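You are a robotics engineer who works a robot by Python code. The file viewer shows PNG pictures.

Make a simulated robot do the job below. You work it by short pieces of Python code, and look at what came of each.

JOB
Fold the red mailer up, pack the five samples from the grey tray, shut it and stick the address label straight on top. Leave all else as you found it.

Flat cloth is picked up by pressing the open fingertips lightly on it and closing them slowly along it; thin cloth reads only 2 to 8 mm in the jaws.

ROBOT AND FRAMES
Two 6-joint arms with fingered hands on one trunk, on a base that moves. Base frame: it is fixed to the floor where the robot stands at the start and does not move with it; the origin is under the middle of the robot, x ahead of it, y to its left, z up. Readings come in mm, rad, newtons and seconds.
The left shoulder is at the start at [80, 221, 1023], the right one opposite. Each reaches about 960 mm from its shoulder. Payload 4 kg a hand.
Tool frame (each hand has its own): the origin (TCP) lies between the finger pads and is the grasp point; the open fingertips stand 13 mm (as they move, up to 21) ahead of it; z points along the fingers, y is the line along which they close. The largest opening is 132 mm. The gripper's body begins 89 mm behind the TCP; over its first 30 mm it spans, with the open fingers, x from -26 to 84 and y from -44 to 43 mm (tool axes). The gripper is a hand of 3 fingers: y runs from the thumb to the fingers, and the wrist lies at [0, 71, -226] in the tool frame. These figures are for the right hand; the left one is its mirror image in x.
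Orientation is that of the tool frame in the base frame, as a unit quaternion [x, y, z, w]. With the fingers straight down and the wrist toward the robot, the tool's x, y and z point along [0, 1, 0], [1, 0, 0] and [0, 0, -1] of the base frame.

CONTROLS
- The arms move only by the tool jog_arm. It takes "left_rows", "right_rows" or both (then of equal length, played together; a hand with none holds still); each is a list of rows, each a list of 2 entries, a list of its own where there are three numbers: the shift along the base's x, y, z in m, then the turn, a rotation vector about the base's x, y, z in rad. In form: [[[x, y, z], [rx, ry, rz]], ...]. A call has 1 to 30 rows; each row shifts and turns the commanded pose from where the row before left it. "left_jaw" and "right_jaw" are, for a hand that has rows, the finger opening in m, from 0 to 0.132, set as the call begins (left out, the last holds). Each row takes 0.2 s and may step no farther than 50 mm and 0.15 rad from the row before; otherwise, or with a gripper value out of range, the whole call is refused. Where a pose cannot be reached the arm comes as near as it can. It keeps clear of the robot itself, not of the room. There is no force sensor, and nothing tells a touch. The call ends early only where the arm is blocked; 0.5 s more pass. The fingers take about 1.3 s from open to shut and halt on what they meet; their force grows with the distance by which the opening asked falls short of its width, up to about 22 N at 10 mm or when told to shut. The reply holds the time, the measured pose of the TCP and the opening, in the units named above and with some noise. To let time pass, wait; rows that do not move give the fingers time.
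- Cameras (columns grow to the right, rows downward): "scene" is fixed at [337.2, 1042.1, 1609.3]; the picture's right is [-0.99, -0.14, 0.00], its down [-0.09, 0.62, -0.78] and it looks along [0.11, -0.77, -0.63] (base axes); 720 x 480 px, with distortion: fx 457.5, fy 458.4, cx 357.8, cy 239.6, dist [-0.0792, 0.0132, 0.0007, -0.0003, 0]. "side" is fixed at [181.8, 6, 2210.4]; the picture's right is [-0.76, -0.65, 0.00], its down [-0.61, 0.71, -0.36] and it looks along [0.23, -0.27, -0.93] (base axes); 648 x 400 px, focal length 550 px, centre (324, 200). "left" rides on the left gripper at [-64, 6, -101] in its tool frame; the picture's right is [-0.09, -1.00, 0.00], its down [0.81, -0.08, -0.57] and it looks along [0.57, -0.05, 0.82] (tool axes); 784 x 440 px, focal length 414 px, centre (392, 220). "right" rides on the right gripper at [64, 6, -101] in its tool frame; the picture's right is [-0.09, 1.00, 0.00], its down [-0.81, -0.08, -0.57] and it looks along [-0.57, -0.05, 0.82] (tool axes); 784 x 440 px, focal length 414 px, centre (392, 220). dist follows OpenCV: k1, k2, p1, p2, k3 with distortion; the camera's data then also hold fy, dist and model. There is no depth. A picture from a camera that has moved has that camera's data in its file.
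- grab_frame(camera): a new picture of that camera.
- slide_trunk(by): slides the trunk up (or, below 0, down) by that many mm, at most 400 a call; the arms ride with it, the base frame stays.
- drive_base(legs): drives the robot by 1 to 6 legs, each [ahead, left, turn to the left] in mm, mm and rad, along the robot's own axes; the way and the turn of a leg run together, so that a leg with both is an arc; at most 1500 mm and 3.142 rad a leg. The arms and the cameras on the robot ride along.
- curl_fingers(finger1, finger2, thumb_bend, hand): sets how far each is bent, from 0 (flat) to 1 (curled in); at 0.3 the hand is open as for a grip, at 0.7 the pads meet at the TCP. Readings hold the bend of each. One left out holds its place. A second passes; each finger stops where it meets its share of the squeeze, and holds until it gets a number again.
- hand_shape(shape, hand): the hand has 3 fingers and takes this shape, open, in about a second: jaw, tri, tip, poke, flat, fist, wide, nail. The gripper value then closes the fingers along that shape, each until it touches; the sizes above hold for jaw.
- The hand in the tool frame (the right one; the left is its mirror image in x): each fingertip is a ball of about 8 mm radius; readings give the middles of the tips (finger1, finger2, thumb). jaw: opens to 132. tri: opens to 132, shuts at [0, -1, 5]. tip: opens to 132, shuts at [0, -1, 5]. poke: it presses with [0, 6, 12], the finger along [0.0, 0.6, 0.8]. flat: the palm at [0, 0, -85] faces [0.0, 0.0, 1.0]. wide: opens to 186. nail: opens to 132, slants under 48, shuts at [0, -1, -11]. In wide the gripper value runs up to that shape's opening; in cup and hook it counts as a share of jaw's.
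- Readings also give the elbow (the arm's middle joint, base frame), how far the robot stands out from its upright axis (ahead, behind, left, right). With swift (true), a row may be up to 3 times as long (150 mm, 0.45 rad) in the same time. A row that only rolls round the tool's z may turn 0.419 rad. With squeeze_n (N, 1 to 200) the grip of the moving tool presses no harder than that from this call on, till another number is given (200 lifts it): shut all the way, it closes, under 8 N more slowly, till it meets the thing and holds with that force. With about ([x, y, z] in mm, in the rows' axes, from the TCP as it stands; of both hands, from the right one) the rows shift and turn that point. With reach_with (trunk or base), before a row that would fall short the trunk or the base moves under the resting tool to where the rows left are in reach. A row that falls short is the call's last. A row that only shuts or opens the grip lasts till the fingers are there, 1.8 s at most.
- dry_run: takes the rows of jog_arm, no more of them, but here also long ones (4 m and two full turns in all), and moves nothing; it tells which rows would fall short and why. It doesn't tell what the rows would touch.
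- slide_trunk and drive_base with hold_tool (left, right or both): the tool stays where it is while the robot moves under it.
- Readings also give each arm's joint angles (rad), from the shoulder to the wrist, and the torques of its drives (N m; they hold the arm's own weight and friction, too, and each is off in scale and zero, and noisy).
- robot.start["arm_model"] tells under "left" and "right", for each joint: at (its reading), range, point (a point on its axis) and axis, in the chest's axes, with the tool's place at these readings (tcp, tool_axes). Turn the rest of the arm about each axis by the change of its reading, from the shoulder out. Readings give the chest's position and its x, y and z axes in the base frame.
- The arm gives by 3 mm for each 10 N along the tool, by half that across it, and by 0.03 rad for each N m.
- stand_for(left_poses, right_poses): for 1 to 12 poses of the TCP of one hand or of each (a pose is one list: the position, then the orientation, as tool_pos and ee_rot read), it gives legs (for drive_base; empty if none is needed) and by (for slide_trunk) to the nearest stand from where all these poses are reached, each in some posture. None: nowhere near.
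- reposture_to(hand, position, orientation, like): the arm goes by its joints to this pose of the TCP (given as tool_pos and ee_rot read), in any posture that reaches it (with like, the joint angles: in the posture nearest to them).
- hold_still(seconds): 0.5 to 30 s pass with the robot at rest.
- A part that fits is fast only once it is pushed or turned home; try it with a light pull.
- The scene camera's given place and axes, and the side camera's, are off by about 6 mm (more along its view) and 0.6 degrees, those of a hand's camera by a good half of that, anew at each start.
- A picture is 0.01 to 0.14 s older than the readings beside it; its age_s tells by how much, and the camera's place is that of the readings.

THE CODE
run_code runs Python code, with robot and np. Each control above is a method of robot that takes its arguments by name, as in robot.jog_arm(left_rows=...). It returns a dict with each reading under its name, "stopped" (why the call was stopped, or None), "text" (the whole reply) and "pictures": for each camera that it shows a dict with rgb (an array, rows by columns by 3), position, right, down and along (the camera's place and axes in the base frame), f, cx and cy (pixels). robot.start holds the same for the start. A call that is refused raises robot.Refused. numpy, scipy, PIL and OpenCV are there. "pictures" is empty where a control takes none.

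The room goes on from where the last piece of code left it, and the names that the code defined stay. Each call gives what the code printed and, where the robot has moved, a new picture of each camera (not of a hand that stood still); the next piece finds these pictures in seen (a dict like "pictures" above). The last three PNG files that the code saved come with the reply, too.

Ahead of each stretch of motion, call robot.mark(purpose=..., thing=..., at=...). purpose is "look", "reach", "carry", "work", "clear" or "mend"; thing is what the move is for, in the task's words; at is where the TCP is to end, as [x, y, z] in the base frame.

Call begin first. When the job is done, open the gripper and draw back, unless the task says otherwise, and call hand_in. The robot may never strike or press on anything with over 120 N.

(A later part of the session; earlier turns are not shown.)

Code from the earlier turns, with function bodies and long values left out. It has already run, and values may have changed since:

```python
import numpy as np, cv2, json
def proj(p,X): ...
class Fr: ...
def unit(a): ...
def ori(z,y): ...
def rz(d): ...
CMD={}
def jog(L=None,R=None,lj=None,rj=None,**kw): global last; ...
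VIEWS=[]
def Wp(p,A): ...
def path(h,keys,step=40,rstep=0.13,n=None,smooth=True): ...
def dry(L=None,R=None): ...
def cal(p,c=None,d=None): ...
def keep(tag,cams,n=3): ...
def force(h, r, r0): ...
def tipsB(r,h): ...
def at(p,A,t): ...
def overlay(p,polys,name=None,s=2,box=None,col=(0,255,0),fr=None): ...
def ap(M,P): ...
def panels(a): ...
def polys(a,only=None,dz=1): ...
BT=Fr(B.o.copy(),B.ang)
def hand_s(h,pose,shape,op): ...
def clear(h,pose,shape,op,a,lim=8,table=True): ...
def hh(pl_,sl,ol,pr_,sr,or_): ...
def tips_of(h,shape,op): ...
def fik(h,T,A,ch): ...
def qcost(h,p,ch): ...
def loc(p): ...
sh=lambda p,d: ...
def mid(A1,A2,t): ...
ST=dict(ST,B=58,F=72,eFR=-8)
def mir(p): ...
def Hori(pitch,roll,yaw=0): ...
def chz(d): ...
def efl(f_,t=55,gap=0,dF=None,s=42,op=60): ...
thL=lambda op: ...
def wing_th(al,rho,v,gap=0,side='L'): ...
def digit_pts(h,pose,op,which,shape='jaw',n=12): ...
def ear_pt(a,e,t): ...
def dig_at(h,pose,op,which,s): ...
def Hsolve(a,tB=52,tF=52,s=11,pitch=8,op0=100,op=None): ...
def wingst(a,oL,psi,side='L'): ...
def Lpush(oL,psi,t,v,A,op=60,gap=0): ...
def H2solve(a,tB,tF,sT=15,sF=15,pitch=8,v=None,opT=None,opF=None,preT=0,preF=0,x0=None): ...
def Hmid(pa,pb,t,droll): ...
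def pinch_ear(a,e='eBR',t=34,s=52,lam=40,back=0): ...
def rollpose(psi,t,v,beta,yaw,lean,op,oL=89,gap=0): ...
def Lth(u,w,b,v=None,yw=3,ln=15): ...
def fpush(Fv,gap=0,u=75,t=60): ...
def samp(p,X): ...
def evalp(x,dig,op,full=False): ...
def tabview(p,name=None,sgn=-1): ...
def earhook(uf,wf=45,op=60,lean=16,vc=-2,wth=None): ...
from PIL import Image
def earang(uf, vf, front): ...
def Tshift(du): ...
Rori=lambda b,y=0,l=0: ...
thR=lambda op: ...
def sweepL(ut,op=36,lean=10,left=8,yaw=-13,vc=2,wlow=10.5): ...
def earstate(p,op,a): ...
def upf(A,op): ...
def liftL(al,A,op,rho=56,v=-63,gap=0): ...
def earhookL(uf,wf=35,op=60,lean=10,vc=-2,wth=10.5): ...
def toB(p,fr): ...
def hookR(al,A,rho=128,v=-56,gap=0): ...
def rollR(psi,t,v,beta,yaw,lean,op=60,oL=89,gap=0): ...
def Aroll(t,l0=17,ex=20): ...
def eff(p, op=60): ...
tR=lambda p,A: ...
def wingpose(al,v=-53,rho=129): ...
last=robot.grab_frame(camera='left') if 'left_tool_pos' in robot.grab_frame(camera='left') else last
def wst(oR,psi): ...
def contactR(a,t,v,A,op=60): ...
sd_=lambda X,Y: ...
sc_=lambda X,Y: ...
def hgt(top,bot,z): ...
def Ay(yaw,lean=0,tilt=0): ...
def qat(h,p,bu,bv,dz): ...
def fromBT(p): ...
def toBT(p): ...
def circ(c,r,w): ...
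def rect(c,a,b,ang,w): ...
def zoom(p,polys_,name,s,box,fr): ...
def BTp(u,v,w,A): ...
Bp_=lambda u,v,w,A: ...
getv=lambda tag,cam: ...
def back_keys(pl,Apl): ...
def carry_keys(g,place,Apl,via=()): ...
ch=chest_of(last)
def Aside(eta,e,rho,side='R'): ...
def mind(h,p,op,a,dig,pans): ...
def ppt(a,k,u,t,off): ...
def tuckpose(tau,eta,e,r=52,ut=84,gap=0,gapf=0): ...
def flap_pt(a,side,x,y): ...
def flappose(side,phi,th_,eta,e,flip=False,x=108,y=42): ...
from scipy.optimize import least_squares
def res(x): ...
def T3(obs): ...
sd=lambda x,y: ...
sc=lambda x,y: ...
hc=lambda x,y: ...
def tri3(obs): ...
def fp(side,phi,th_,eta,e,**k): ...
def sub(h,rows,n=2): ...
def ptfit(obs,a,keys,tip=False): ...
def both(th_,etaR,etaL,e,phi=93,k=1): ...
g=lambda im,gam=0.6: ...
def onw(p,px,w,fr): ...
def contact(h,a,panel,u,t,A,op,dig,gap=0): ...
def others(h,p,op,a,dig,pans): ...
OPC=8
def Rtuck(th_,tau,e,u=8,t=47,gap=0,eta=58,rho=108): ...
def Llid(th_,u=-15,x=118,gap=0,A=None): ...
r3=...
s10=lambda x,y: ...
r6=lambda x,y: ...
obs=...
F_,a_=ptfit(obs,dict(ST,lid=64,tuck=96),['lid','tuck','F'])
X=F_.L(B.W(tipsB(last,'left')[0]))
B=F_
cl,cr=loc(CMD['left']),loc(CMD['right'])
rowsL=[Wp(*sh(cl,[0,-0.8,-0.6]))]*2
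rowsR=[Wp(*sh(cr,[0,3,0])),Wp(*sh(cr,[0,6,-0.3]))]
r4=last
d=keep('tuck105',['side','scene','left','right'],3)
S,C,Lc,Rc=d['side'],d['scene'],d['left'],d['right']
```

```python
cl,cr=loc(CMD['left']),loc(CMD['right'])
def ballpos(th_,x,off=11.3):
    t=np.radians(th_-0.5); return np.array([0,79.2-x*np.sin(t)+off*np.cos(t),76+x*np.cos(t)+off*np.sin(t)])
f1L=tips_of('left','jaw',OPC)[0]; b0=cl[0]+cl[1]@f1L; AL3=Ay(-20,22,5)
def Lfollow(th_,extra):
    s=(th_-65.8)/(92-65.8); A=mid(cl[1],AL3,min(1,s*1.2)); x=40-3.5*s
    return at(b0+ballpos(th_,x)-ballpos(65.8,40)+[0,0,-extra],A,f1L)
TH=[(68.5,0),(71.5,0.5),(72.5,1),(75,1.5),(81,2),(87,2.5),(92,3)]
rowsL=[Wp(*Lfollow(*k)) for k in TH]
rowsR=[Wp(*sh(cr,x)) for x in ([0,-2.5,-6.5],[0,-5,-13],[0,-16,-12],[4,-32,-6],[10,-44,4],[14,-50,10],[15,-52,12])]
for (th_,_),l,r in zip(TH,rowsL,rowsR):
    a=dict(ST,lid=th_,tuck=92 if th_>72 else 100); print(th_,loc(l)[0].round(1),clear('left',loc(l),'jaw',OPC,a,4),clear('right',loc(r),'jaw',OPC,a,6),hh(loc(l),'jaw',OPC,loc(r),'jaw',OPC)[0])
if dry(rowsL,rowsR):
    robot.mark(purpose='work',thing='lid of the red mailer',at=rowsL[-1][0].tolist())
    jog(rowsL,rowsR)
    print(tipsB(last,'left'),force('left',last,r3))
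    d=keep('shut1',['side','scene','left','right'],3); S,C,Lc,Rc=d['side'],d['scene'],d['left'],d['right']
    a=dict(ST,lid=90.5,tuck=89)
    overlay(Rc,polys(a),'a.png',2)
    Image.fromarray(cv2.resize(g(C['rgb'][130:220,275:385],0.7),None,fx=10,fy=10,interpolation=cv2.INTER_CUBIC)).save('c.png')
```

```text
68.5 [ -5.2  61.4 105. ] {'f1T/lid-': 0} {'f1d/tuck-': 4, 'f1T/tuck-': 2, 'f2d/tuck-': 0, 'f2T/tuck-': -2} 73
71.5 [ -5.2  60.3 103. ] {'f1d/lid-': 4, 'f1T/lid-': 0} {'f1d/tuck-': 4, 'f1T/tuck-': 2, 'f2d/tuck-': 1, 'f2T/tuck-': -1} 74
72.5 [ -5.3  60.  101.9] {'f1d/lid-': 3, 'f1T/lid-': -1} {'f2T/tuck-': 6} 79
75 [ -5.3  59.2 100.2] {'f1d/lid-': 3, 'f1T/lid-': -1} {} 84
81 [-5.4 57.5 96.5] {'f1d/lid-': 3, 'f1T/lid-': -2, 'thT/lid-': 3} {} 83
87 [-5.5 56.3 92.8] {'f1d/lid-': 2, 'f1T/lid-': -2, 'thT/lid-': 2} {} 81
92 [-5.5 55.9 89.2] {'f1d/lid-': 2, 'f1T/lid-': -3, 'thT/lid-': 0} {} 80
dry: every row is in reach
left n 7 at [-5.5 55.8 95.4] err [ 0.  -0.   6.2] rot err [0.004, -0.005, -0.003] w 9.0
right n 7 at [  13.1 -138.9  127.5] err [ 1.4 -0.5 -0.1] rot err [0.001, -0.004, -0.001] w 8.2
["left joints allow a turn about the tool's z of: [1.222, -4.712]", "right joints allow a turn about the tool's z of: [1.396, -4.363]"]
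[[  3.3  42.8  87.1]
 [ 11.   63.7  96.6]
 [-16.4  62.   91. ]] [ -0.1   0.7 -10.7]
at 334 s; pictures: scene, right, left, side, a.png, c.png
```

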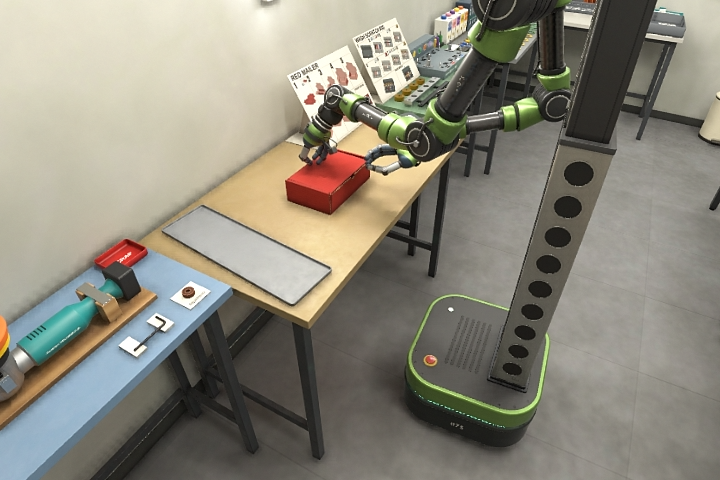

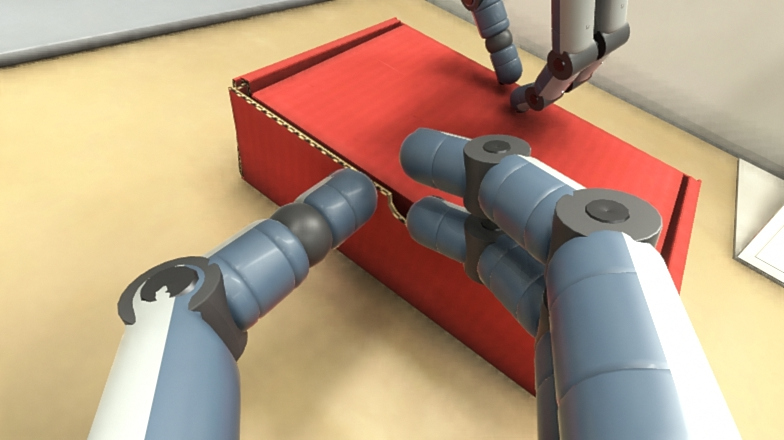

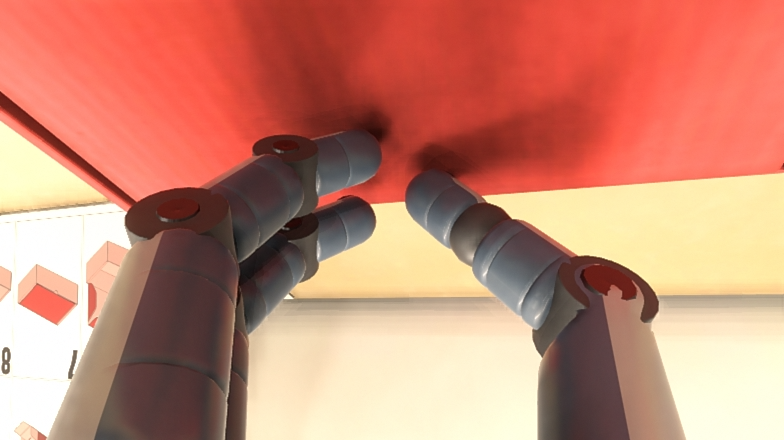

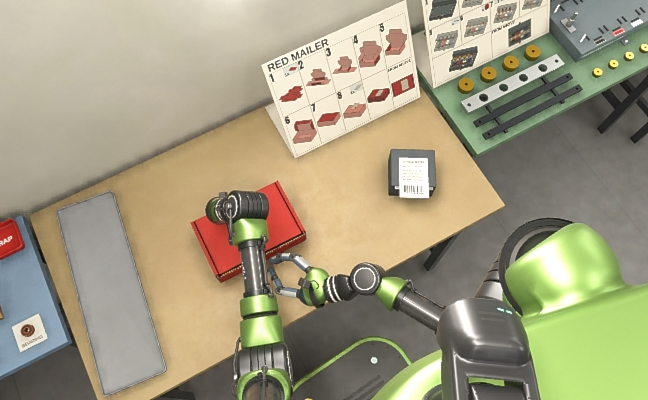

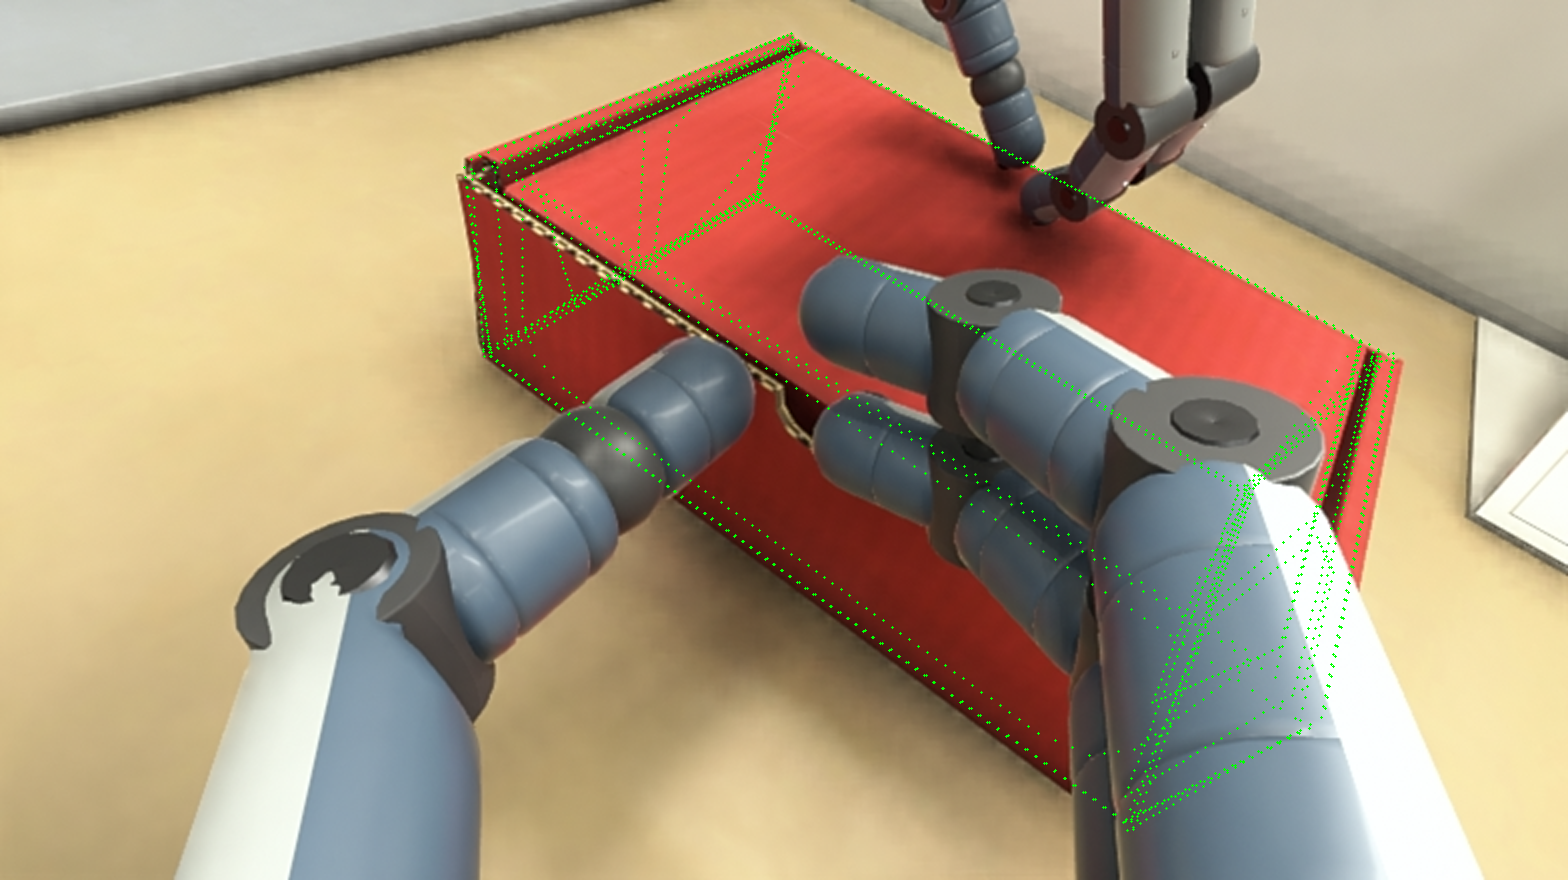

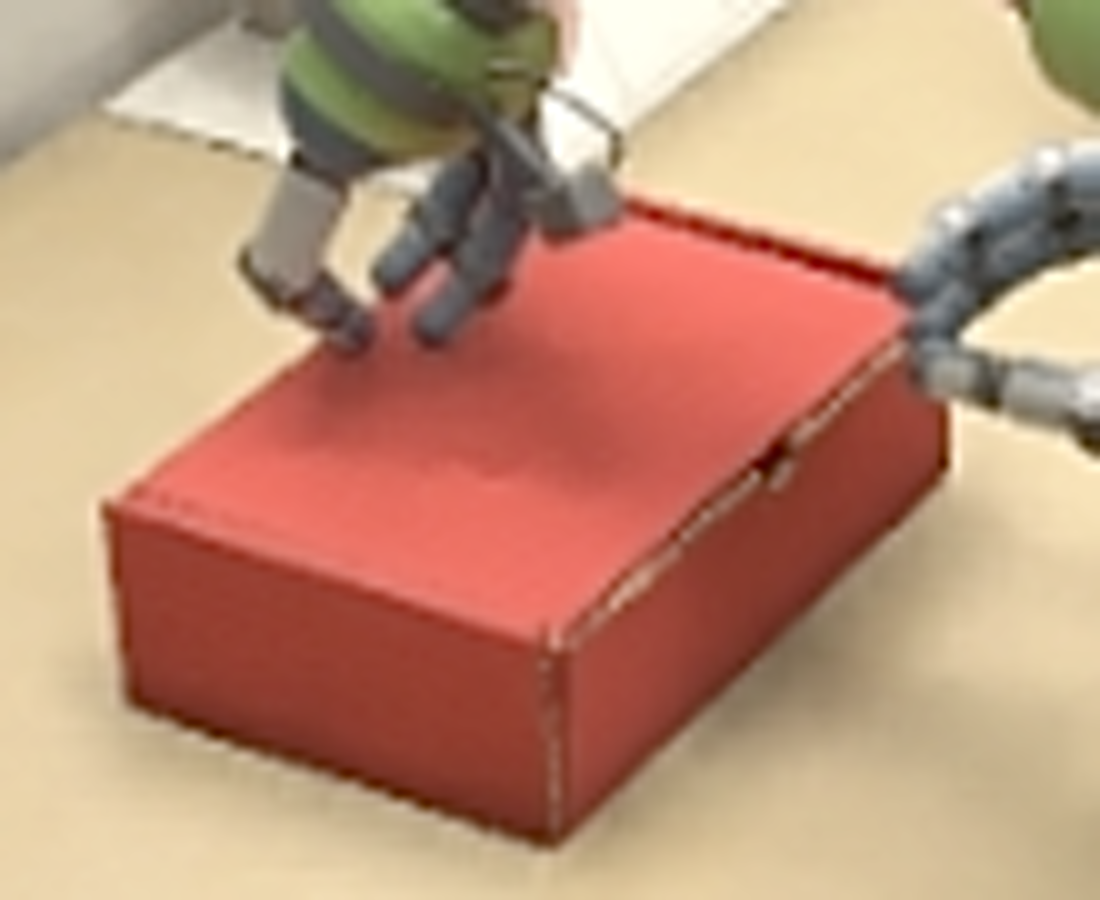

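```python
ST.update(lid=92,tuck=88,dL=88.5,dR=88.5)
d2=keep('label0',['side','scene'],8)
Image.fromarray(cv2.resize(d2['side']['rgb'][135:215,370:455],None,fx=12,fy=12,interpolation=cv2.INTER_CUBIC)).save('a.png')
Image.fromarray(cv2.resize(d2['side']['rgb'][0:165,255:430],None,fx=7,fy=7,interpolation=cv2.INTER_CUBIC)).save('b.png')
cands=[(i,p['tag'],p['cam']) for i,p in enumerate(VIEWS) if p['cam'] in('left','right')]
X=BT.W(np.array([[455,-60,85.]]))
for i,t,c_ in cands:
    p=cal(VIEWS[i]); z=((X-p['position'])@p['along'])[0]; px=proj(p,X)[0]
    if z>50 and 0<px[0]<784 and 0<px[1]<440: print(i,t,c_,round(z),px.round())
print([ (i,p['tag']) for i,p in enumerate(VIEWS) if p['cam']=='scene'])
```

```text
Traceback (most recent call last):
  File "code245", line 8, in <module>
    p=cal(VIEWS[i]); z=((X-p['position'])@p['along'])[0]; px=proj(p,X)[0]
  File "code18", line 10, in cal
    T,A=p['T']; pos=T+A@MOUNT[c][0]; M=MOUNT[c][1]@A.T
        ~^^^^^
KeyError: 'T'
at 334 s; pictures: a.png, b.png
```

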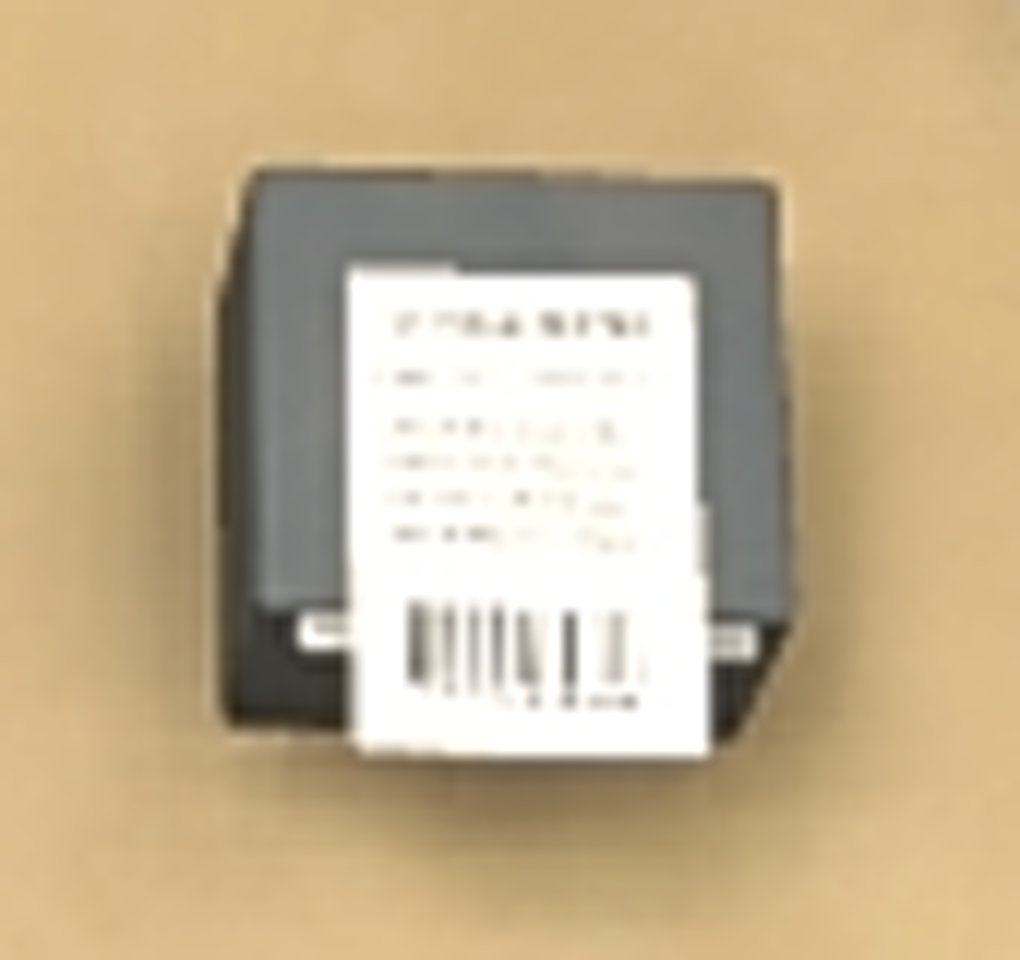

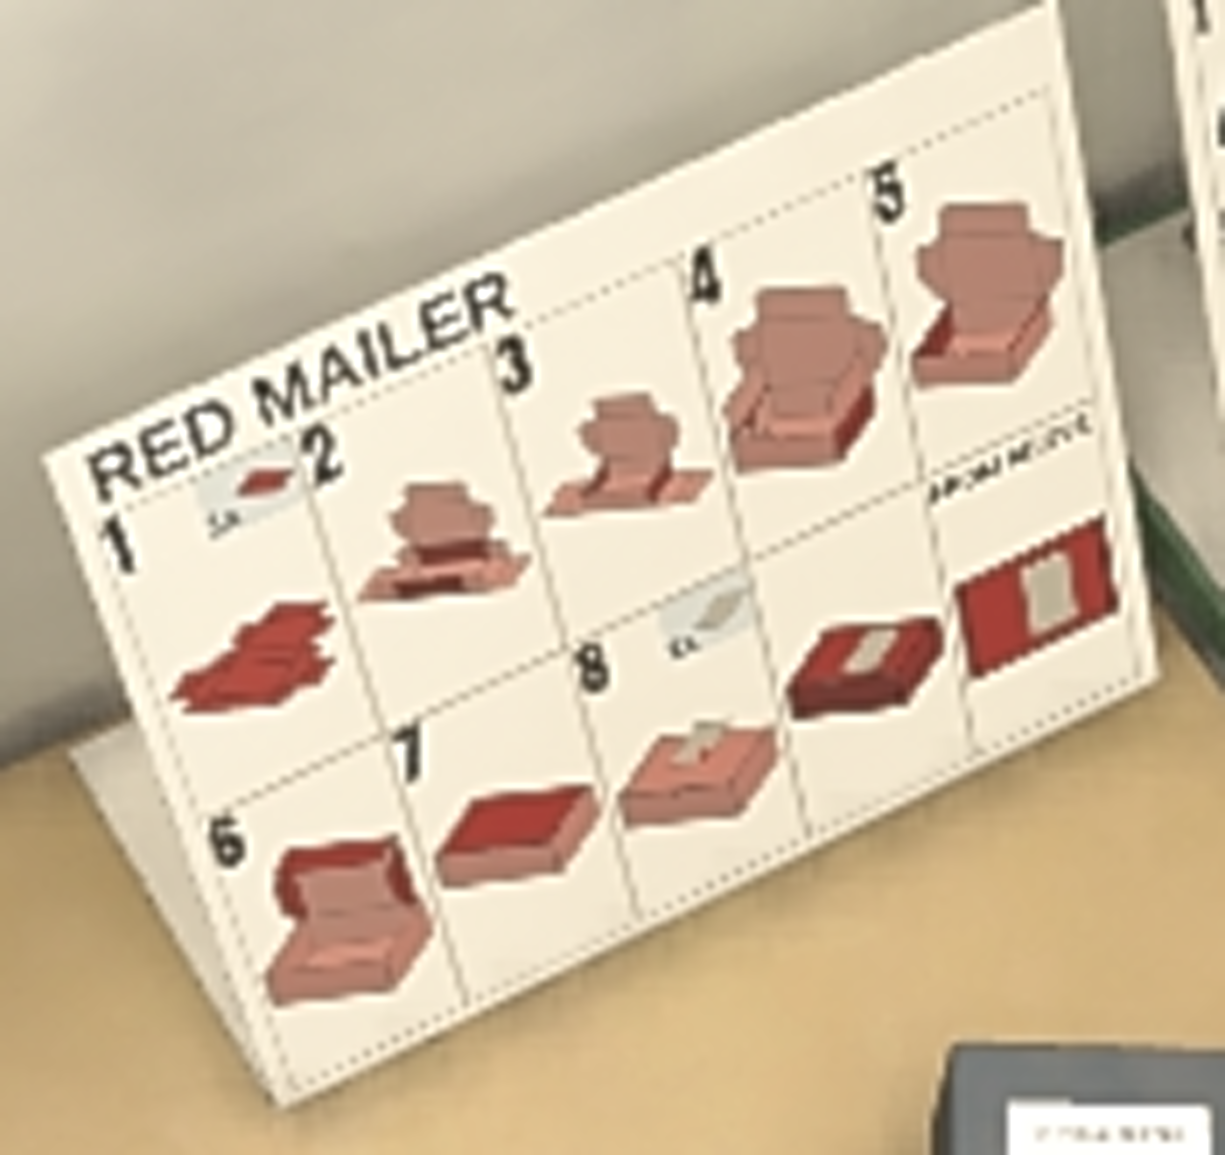

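```python
X=BT.W(np.array([[455,-60,85.]])); Xc=BT.W(np.array([[560,185,60.]]))
for i,p in enumerate(VIEWS):
    if p['cam'] in('left','right') and 'T' in p:
        p=cal(p)
        for nm,Y in (('label',X),('card',Xc)):
            z=((Y-p['position'])@p['along'])[0]; px=proj(p,Y)[0]
            if z>50 and 0<px[0]<784 and 0<px[1]<440: print(nm,i,p['tag'],p['cam'],round(z),px.round())
sc0=getv('lid52','scene')
Image.fromarray(cv2.resize(g(sc0['rgb'][100:155,375:440],0.8),None,fx=14,fy=14,interpolation=cv2.INTER_CUBIC)).save('a.png')
print([p['tag'] for p in VIEWS if p['cam']=='scene'][:12])
```

```text
label 21 hover2 left 685 [562. 244.]
card 21 hover2 left 730 [611. 105.]
label 25 slid2 left 685 [562. 244.]
card 25 slid2 left 730 [611. 105.]
label 29 under left 617 [553. 275.]
card 29 under left 679 [589. 119.]
label 33 b45 left 619 [551. 224.]
card 33 b45 left 708 [528.  76.]
label 37 b98 left 633 [520. 151.]
card 37 b98 left 781 [432.  64.]
label 41 brel left 626 [531. 164.]
card 41 brel left 758 [454.  58.]
label 44 brel2 left 623 [541. 187.]
card 44 brel2 left 734 [484.  59.]
label 47 brel3 left 622 [548. 213.]
card 47 brel3 left 716 [516.  70.]
label 50 sidehold left 618 [553. 242.]
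card 50 sidehold left 702 [545.  90.]
label 59 back80 left 642 [523. 174.]
card 59 back80 left 763 [460.  59.]
label 62 ear0 left 575 [683.  67.]
card 69 front0 right 629 [616. 403.]
card 73 front1 right 580 [563. 436.]
label 115 preFL left 588 [704.  78.]
label 117 eFLfold left 558 [644. 106.]
label 120 hookL left 693 [739. 272.]
card 120 hookL left 789 [780. 164.]
label 123 wing77 left 620 [721. 173.]
label 127 wingrest left 668 [707. 192.]
card 127 wingrest left 732 [765.  75.]
label 138 H1b left 622 [704. 159.]
card 138 H1b left 666 [778.  29.]
label 142 H1c left 622 [703. 160.]
card 142 H1c left 667 [777.  30.]
label 149 H2b left 622 [703. 159.]
card 149 H2b left 667 [777.  30.]
label 153 hovBR left 633 [726. 170.]
label 159 up88 left 553 [723. 126.]
label 216 E1 left 320 [  3. 263.]
card 216 E1 left 531 [102. 361.]
card 220 E2 left 498 [ 18. 391.]
card 224 E3 left 495 [ 14. 393.]
card 228 E4 left 496 [ 15. 392.]
card 230 E5a left 540 [ 80. 351.]
label 279 P2 right 180 [719. 245.]
card 320 flaps0 left 684 [153. 106.]
card 324 flaps1 left 685 [155. 107.]
card 344 rel52 left 604 [55. 10.]
card 348 pretuck left 553 [ 87. 259.]
card 352 tuck102 left 534 [ 60. 309.]
['stand', 'afternail', 'slid', 'hover2', 'slid2', 'under', 'b45', 'b98', 'brel', 'brel2', 'brel3', 'sidehold']
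at 334 s; pictures: a.png
```

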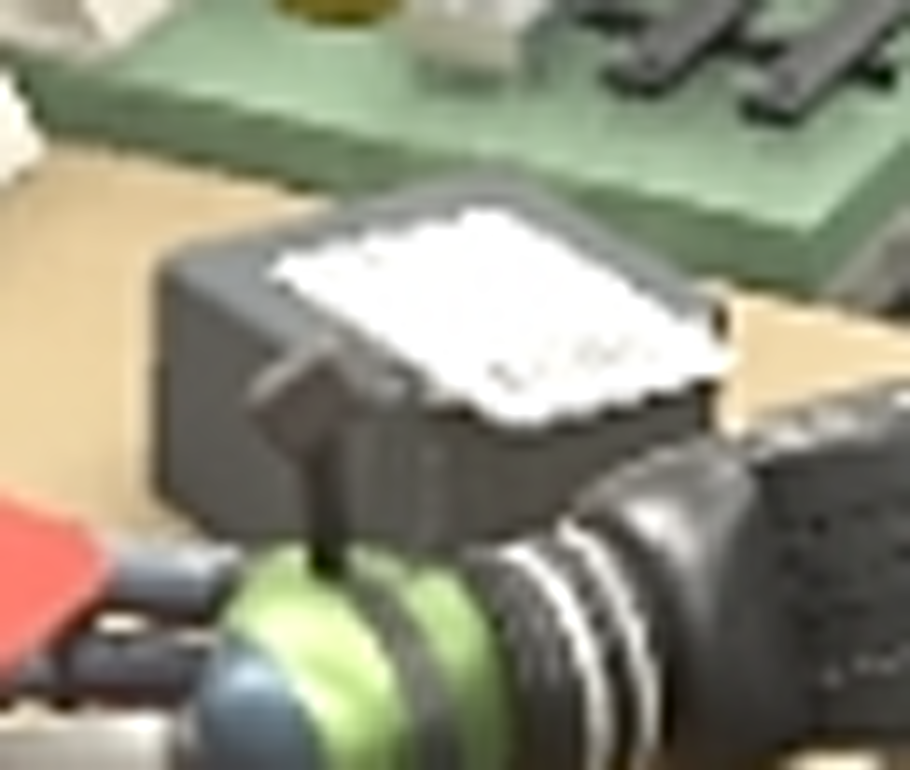

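```python
def cr_(i,X,r=70,s=5):
    p=cal(VIEWS[i]); u,v=proj(p,X)[0].round().astype(int); im=np.pad(p['rgb'],((r,r),(r,r),(0,0)))[v:v+2*r,u:u+2*r]
    return cv2.resize(im,None,fx=s,fy=s,interpolation=cv2.INTER_CUBIC),(u-r,v-r)
ims=[cr_(i,X,64,5) for i in (21,29,37,62,120,159)]
Image.fromarray(np.vstack([np.hstack([m[0] for m in ims[:3]]),np.hstack([m[0] for m in ims[3:]])])).save('a.png'); print([m[1] for m in ims])
Image.fromarray(np.vstack([VIEWS[279]['rgb'],VIEWS[216]['rgb']])).save('b.png')
Image.fromarray(cv2.resize(VIEWS[348]['rgb'][195:400,0:160],None,fx=5,fy=5,interpolation=cv2.INTER_CUBIC)).save('c.png')
```

```text
[(np.int64(498), np.int64(180)), (np.int64(489), np.int64(211)), (np.int64(456), np.int64(87)), (np.int64(619), np.int64(3)), (np.int64(675), np.int64(208)), (np.int64(659), np.int64(62))]
at 334 s; pictures: a.png, b.png, c.png
```

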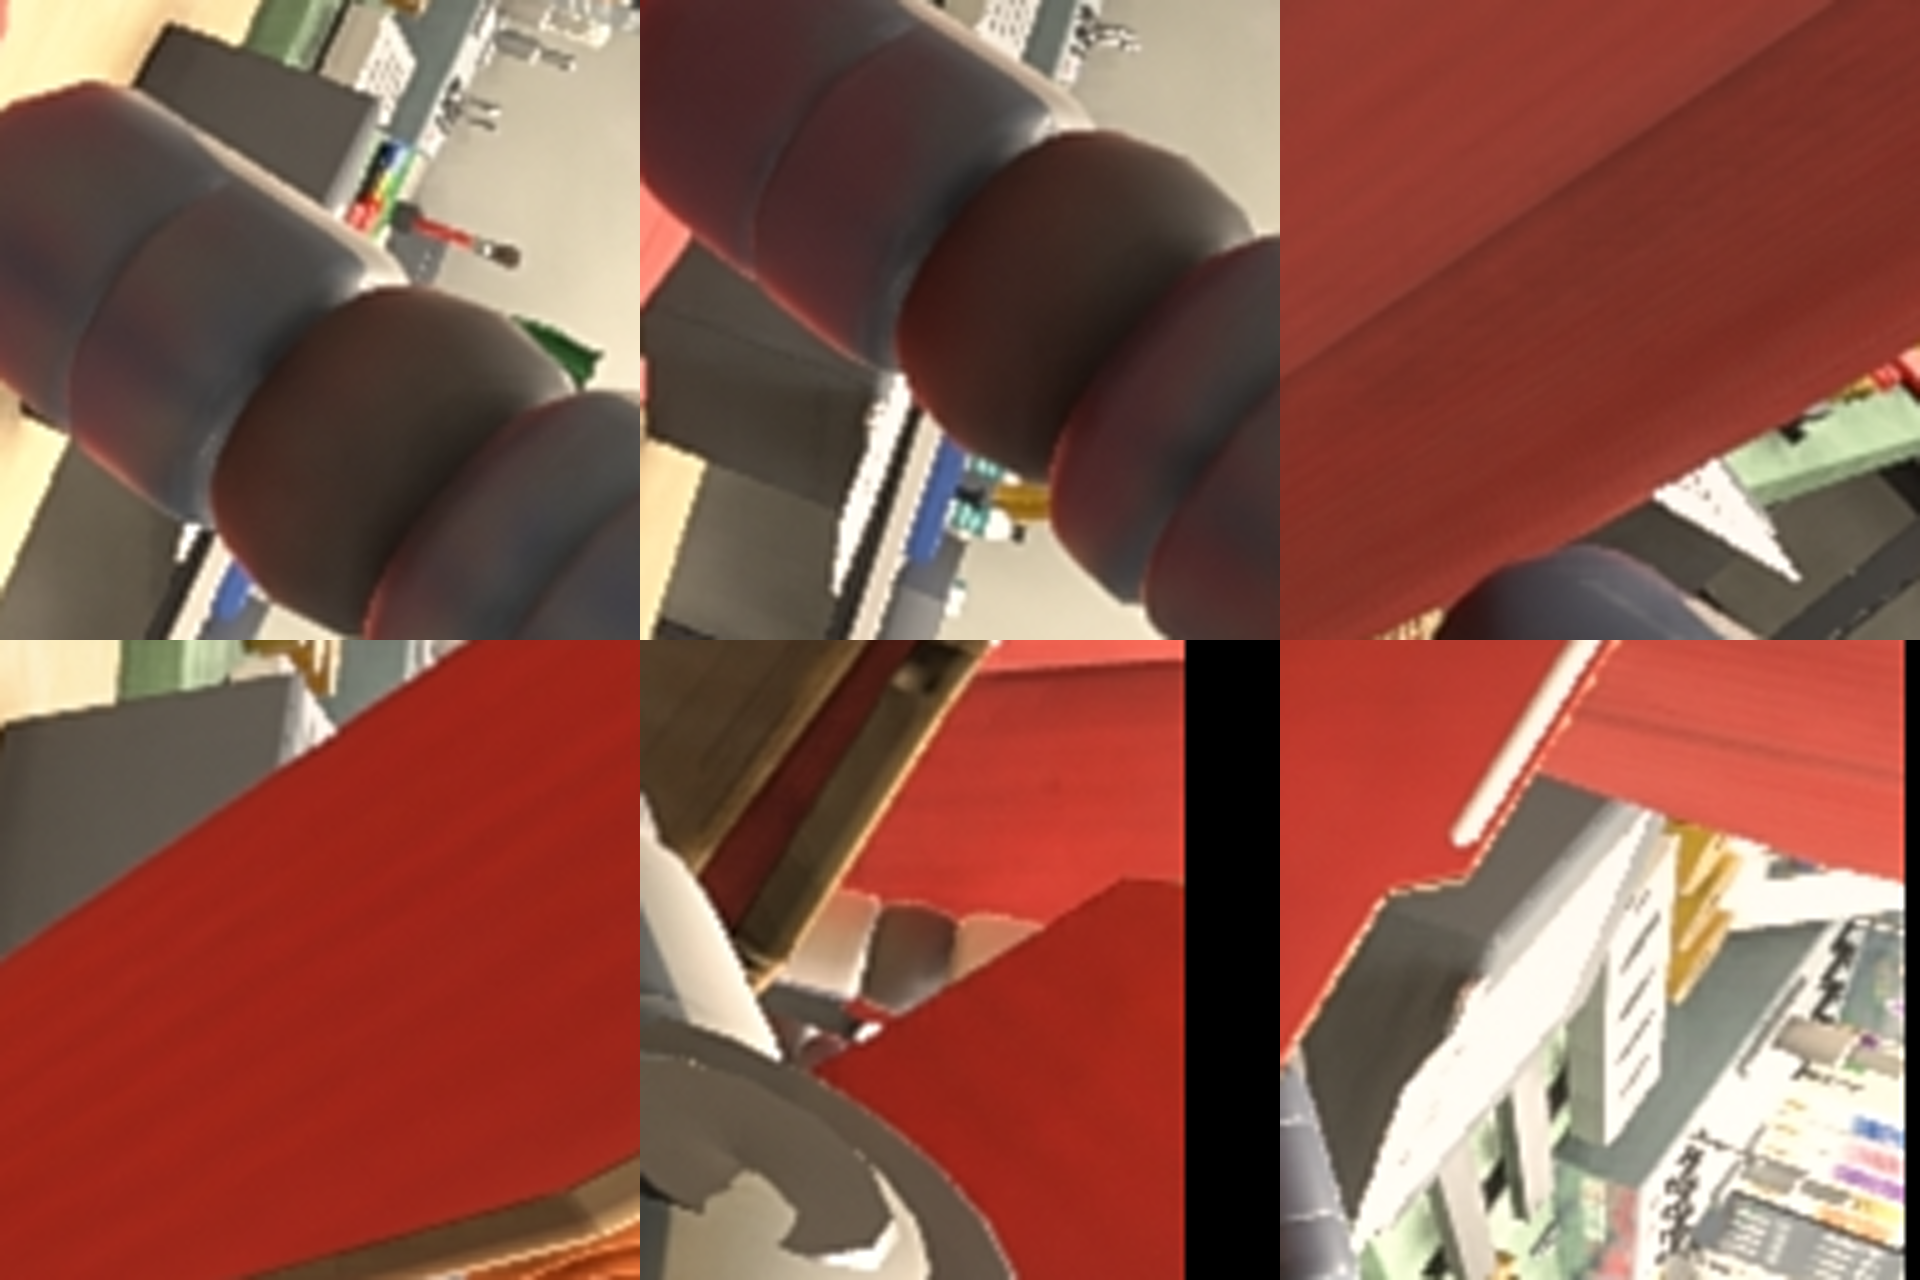

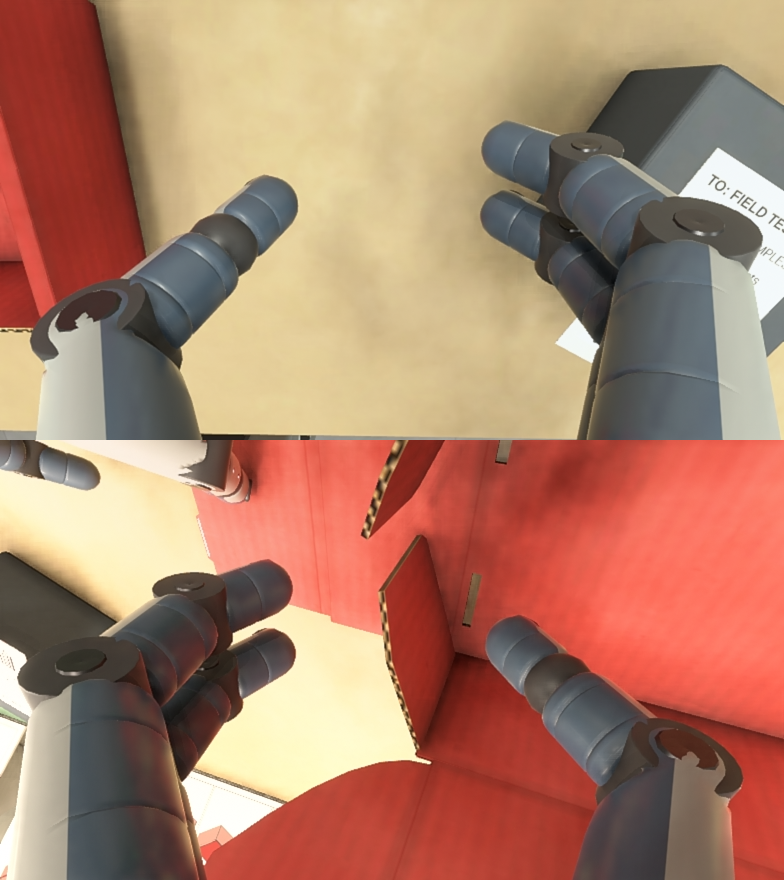

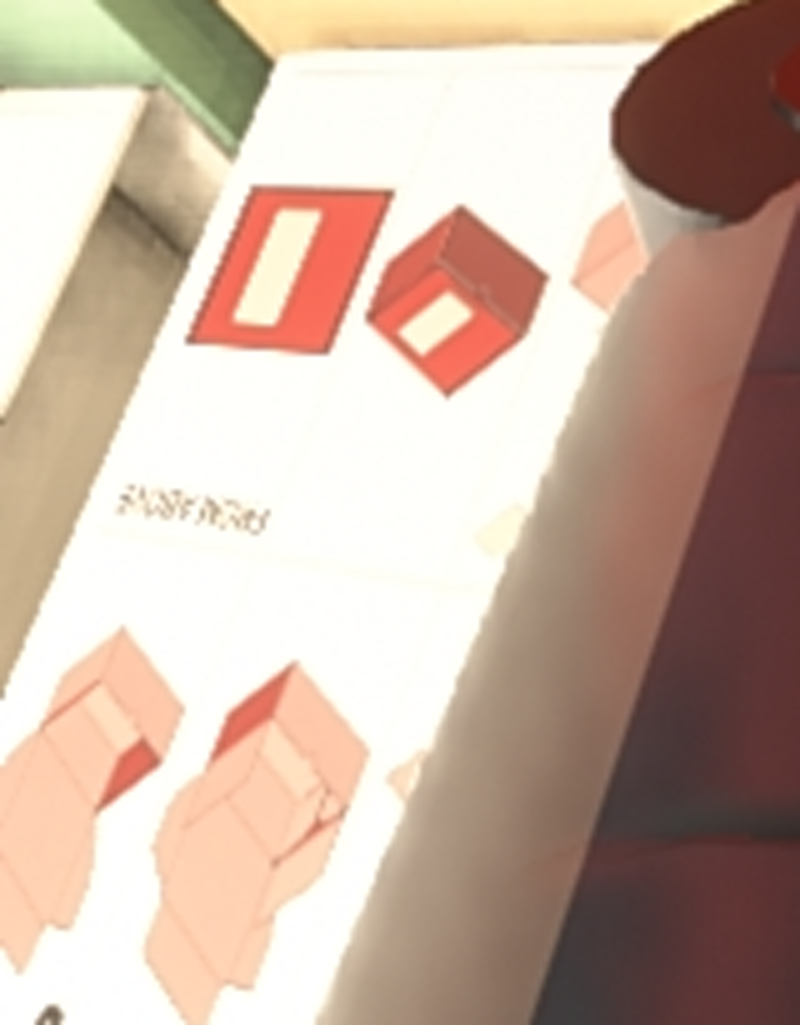

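```python
s12=lambda x,y:(370+(x+0.5)/12-0.5,135+(y+0.5)/12-0.5); s14=lambda x,y:(375+(x+0.5)/14-0.5,100+(y+0.5)/14-0.5)
S=d2['side']; V=lambda i:cal(VIEWS[i])
def triT(obs):
    f=lambda X:np.concatenate([(proj(p,BT.W(np.array([X])))[0]-px)*w for p,px,w in obs])
    r=least_squares(f,[450,-50,90.]); return r.x,r.fun.round(1)
LB={}
for k,obs in dict(TL=[(S,s12(347,266),1),(sc0,s14(268,270),1),(V(279),(718,147),.3)],TR=[(S,s12(695,276),1),(sc0,s14(490,207),1)],
  BR=[(S,s12(711,756),1),(sc0,s14(738,362),1),(V(29),(528,329.6),.5),(V(37),(559.8,202.8),.5)],BL=[(S,s12(354,751),1),(sc0,s14(518,424),1),(V(279),(556,343),.3)],
  dTL=[(S,s12(252,172),1),(sc0,s14(158,262),1),(V(279),(724,65),.3)],dTR=[(S,s12(779,183),1),(sc0,s14(500,168),1)],dBR=[(S,s12(796,622),1),(sc0,s14(728,300),1)]).items():
    LB[k],e=triT(obs); print(k,LB[k].round(1),e)
print(np.linalg.norm(LB['TL']-LB['TR']),np.linalg.norm(LB['BL']-LB['BR']),np.linalg.norm(LB['TL']-LB['BL']),np.linalg.norm(LB['TR']-LB['BR']))
h0=np.mean([LB[k][2] for k in ('TL','TR','BL','BR')])
Cn={k:onw(S,s12(*px),h0,BT) for k,px in dict(TL=(348,267),TR=(694,276),BR=(710,755),BL=(355,750),eL=(260,612),eR=(795,622),barL=(298,650),barR=(755,660)).items()}
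ctr=(Cn['TL']+Cn['TR']+Cn['BL']+Cn['BR'])/4; yd=unit(Cn['TL']+Cn['TR']-Cn['BL']-Cn['BR']); xd=unit(Cn['TR']+Cn['BR']-Cn['TL']-Cn['BL'])
print(h0,ctr.round(1),np.degrees(np.arctan2(yd[1],yd[0]))-90,np.degrees(np.arctan2(xd[1],xd[0])))
LF=Fr(BT.W([ctr[0],ctr[1],0]),BT.ang+(np.arctan2(yd[1],yd[0])-np.pi/2+np.arctan2(xd[1],xd[0]))/2)
for k in Cn: print(k,LF.L(BT.W(Cn[k])).round(1))
for k in LB: print(k,LF.L(BT.W(LB[k])).round(1))
print('box',BT.L(B.W([0,0,0])).round(1),np.degrees(B.ang-BT.ang)); print(last['text'])
```

```text
TL [455.8 -18.8  74.1] [ 0.2  0.1  0.1 -0.4 -0.1 -0.1]
TR [519.6 -61.7  72.9] [-0.2 -0.2  0.3  0.1]
BR [ 452.8 -156.    74.1] [-0.1 -0.2  0.5 -0.3 -0.4  0.6 -0.6 -0.4]
BL [ 390.5 -113.2   73.3] [ 0.6 -0.4 -0.2  0.  -0.4  0. ]
dTL [455.1  14.2  70.9] [ 0.7 -0.7 -0.1 -0.4 -0.4  0.1]
dTR [550.2 -53.3  71.1] [-0.1 -0.1  0.2  0. ]
dBR [ 487.6 -141.1   73.2] [-0.1 -0.1  0.2  0.1]
76.88643587542751 75.58762823820057 114.84033828837163 115.59757881596933
73.59940921422738 [454.3 -87.5  73.6] -35.17168712759723 -34.38924339547182
TL [-38.3  57.8  73.6]
TR [39.  57.8 73.6]
BR [ 38.2 -57.2  73.6]
BL [-39.  -58.3  73.6]
eL [-59.1 -26.4  73.6]
eR [ 58.  -25.4  73.6]
barL [-51.  -35.2  73.6]
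barR [ 48.9 -34.6  73.6]
TL [-37.9  57.3  74.1]
TR [39.  58.5 72.9]
BR [ 37.9 -57.1  74.1]
BL [-37.6 -57.5  73.3]
dTL [-57.3  84.   70.9]
dTR [59.3 82.8 71.1]
dBR [ 58.  -25.   73.2]
box [16.6 32.3  0. ] -4.773377766357678
clock: 334.0
left_tool_pos: [672.2, -215.5, 895.8]
left_ee_rot: [0.914, -0.354, 0.165, 0.11]
left_gripper_width: 9.0
left_shape: jaw
left_bend: [0.68, 0.68, 0.67]
left_fingertips: [[-11.7, 12.3, 5.3], [12.5, 12.4, 5.0], [0.2, -12.8, 3.7]]
left_joint angles: [-0.424, 0.333, 0.0, 1.316, -0.625, -1.307, -1.398]
left_joint torques: [-0.9, 8.32, -0.34, 4.62, -0.02, -0.44, -0.25]
left_elbow: [312.7, 27.9, 1119.9]
right_tool_pos: [484.0, -162.3, 927.9]
right_ee_rot: [0.758, 0.197, 0.621, 0.04]
right_gripper_width: 8.2
right_shape: jaw
right_bend: [0.68, 0.67, 0.68]
right_fingertips: [[12.1, 12.9, 4.8], [-12.5, 11.6, 4.7], [0.0, -13.2, 3.6]]
right_joint angles: [-0.396, -0.394, 0.0, 1.778, 1.222, -0.782, 0.021]
right_joint torques: [0.37, 0.08, -0.68, 8.19, 0.46, -0.14, -0.59]
right_elbow: [-42.3, -304.9, 1101.2]
left joints allow a turn about the tool's z of: [1.222, -4.712]
right joints allow a turn about the tool's z of: [1.396, -4.363]
trunk travel left (down, up): [-716.0, 124.0]
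robot x, y, heading: [48.2, -59.5, -0.282]
stands out: [664.0, 290.0, 315.0, 330.0]
chest position: [53.2, -59.5, 1463.0]
chest axes: [[0.9603, -0.2791, -0.0006], [0.2791, 0.9603, 0.0004], [0.0004, -0.0006, 1.0]]
at 334 s; pictures: none, as the robot has not moved
```

```python
def Apalm(e,yaw=0):
    ee=np.radians(e); return rz(yaw)@ori([0,np.cos(ee),-np.sin(ee)],[0,np.sin(ee),np.cos(ee)])
LFp=lambda x,y,w,A:loc((LF.W([x,y,w]),LF.R@A))
def chs(du,dv,dz=0,dyaw=0):
    return (ch[0]+BT.R@np.array([du,dv,dz]),rz(dyaw)@ch[1])
for du,dv,dz in ((0,0,0),(0,-80,0),(0,-80,-100),(0,0,-100),(-60,-60,0),(60,-100,0),(0,-150,-100),(0,0,100)):
    c2=chs(du,dv,dz); print('base',du,dv,dz)
    for e in (0,12,24):
        p=LFp(0,-50,73.6,Apalm(e)); c_,q=qcost('right',p,c2); print('   pick',e,round(c_),q.round().astype(int),BT.L(fik('right',*Wp(*p),c2)[2]).round())
    for e,v,w in ((35,-40,135),(38,-52,95)):
        p=Bp_(15,v,w,Apalm(e)); c_,q=qcost('right',p,c2); print('   place',e,round(c_),q.round().astype(int))
C_,Rr_,N_=hand_s('right',(np.zeros(3),np.eye(3)),'jaw',1)
for n_,c_,r_ in zip(N_,C_,Rr_):
    if n_[:2] in('th','pa','wr','ca','f1'): print(n_,c_.round(),r_,end='; ')
```

```text
base 0 0 0
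   pick 0 0 [ 13 -28  95 -42 -25  54] [ 230. -607.  312.]
   pick 12 0 [ 15 -28 103 -19 -40  30] [ 224. -608.  313.]
   pick 24 0 [ 18 -26 109  -9 -58  20] [ 221. -593.  308.]
   place 35 0 [-38   3  99 -10 -91  42]
   place 38 0 [-38   3  94  -8 -88  43]
base 0 -80 0
   pick 0 0 [  9 -17  88 -42 -31  55] [ 251. -621.  292.]
   pick 12 0 [ 11 -17  96 -21 -45  34] [ 248. -621.  292.]
   pick 24 0 [ 13 -15 101 -11 -62  25] [ 249. -605.  289.]
   place 35 0 [-32  13  86  -9 -87  36]
   place 38 0 [-32  13  81  -7 -84  37]
base 0 -80 -100
   pick 0 0 [  9 -22 109 -29 -44  39] [ 247. -650.  199.]
   pick 12 0 [ 11 -19 115 -17 -61  28] [ 246. -636.  196.]
   pick 24 0 [ 13 -15 118 -10 -79  22] [ 248. -607.  190.]
   place 35 0 [ -32   16   99   -9 -103   34]
   place 38 0 [ -32   14   96   -7 -100   35]
base 0 0 -100
   pick 0 0 [ 13 -33 116 -28 -38  37] [ 223. -639.  228.]
   pick 12 0 [ 15 -32 123 -15 -55  24] [ 218. -628.  223.]
   pick 24 0 [ 18 -27 127  -8 -74  17] [ 219. -601.  212.]
   place 35 0 [ -38    7  112  -11 -107   39]
   place 38 0 [ -38    5  108   -8 -104   40]
base -60 -60 0
   pick 0 0 [ 24 -17  88 -22 -23  27] [ 171. -598.  293.]
   pick 12 0 [ 25 -17  96  -9 -42  15] [ 171. -596.  292.]
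   pick 24 0 [ 26 -14 101  -5 -61  10] [ 177. -579.  289.]
   place 35 0 [-26   6  95  -8 -88  30]
   place 38 0 [-26   5  90  -6 -86  31]
base 60 -100 0
   pick 0 0 [ -5 -14  86 -50 -41  70] [ 327. -625.  289.]
   pick 12 0 [ -3 -15  94 -29 -51  50] [ 325. -627.  289.]
   pick 24 0 [  1 -13  99 -16 -66  38] [ 321. -613.  288.]
   place 35 0 [-36  21  74 -10 -84  41]
   place 38 0 [-36  21  69  -8 -81  42]
base 0 -150 -100
   pick 0 0 [  7 -11 100 -30 -47  40] [ 258. -653.  187.]
   pick 12 0 [  8  -9 106 -18 -63  30] [ 259. -638.  185.]
   pick 24 0 [ 11  -4 108 -11 -80  24] [ 263. -610.  185.]
   place 35 0 [-28  25  85  -8 -98  31]
   place 38 0 [-28  24  82  -6 -95  31]
base 0 0 100
   pick 0 11 [ 13 -18  68 -83 -17  97] [ 244. -545.  393.]
   pick 12 0 [ 15 -21  80 -29 -26  42] [ 236. -562.  398.]
   pick 24 0 [ 18 -21  88 -11 -43  23] [ 232. -560.  397.]
   place 35 0 [-38   4  81 -11 -74  45]
   place 38 0 [-38   5  74  -9 -70  45]
f1p [ 12.  33. -98.] 12.0; f1p [ 12.  32. -87.] 11.9; f1p [ 12.  31. -77.] 11.8; f1p [ 12.  29. -66.] 11.7; f1p [ 12.  28. -55.] 11.6; f1m [ 12.  27. -44.] 11.0; f1m [ 12.  26. -36.] 10.625; f1m [ 12.  24. -27.] 10.25; f1m [ 12.  23. -19.] 9.875; f1d [ 12.  22. -10.] 9.0; f1d [12. 18. -5.] 8.666666666666666; f1d [12. 13. -0.] 8.333333333333334; f1T [12.  9.  5.] 8.0; thp [  0. -38. -95.] 12.0; thp [  0. -38. -84.] 11.9; thp [  0. -38. -73.] 11.8; thp [  0. -38. -63.] 11.7; thp [  0. -38. -52.] 11.6; thm [  0. -37. -41.] 11.0; thm [  0. -33. -34.] 10.625; thm [  0. -29. -27.] 10.25; thm [  0. -25. -19.] 9.875; thd [  0. -21. -12.] 9.0; thd [  0. -17.  -7.] 8.666666666666666; thd [  0. -13.  -1.] 8.333333333333334; thT [  0. -10.   4.] 8.0; palm [   0.  -20. -113.] 28.0; palm [   0.  -20. -130.] 28.0; palm [   0.    0. -113.] 28.0; palm [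   0.    0. -130.] 28.0; palm [   0.   20. -113.] 28.0; palm [   0.   20. -130.] 28.0; wrist [   0.    5. -148.] 38.0; wrist [   0.   25. -172.] 38.0; wrist [   0.   48. -199.] 40.0; wrist [   0.   71. -226.] 58.0; cam [  64.    6. -108.] 21.0; cam [  45.    6. -120.] 14.0; cam [  72.    6. -122.] 18.0;
at 334 s; pictures: none, as the robot has not moved
```

```python
EP=14
cl,cr=loc(CMD['left']),loc(CMD['right'])
pre=LFp(0,-88,73.6+8,Apalm(EP)); gr=LFp(0,-50,73.6,Apalm(EP))
kR=[(np.array([150,-165,125.]),mid(cr[1],pre[1],0.38)),(LFp(-75,-130,108,np.eye(3))[0],mid(cr[1],pre[1],0.82)),pre]
rowsR=path('right',kR,step=40,rstep=0.14)
for p in rowsR: print(LF.L(p[0]).round(),fik('right',*p,ch)[0].round().astype(int))
dry(R=rowsR+[Wp(*gr)])
```

```text
[-315. -257.  127.] [-22 -27 108  59 -44   9]
[-281. -247.  127.] [-21 -31 113  48 -43  17]
[-248. -234.  126.] [-19 -34 116  37 -44  24]
[-215. -219.  125.] [-17 -36 119  27 -45  29]
[-185. -202.  123.] [-15 -37 121  19 -47  33]
[-153. -181.  120.] [-11 -38 121  11 -49  34]
[-122. -160.  116.] [ -7 -38 121   4 -50  35]
[ -92. -141.  111.] [ -4 -37 119  -4 -50  37]
[ -63. -123.  105.] [ -1 -36 117 -10 -50  37]
[ -31. -105.   95.] [  6 -35 114 -14 -47  35]
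[  0. -88.  82.] [ 11 -34 109 -20 -44  35]
dry: right hand would fall short: row 12 (row 12: the arm would meet the robot's body; short by 32.0 mm and 0.0 rad; the last pose is in reach with the trunk moved by 100.0 mm; with reach_with the robot looks for a place from which the rows are in reach)
right fingertips at the last pose, as now bent (base frame): [[363.0, -546.0, 884.0], [344.0, -561.0, 884.0], [349.0, -548.0, 860.0]]
at 334 s; pictures: scene, side
```

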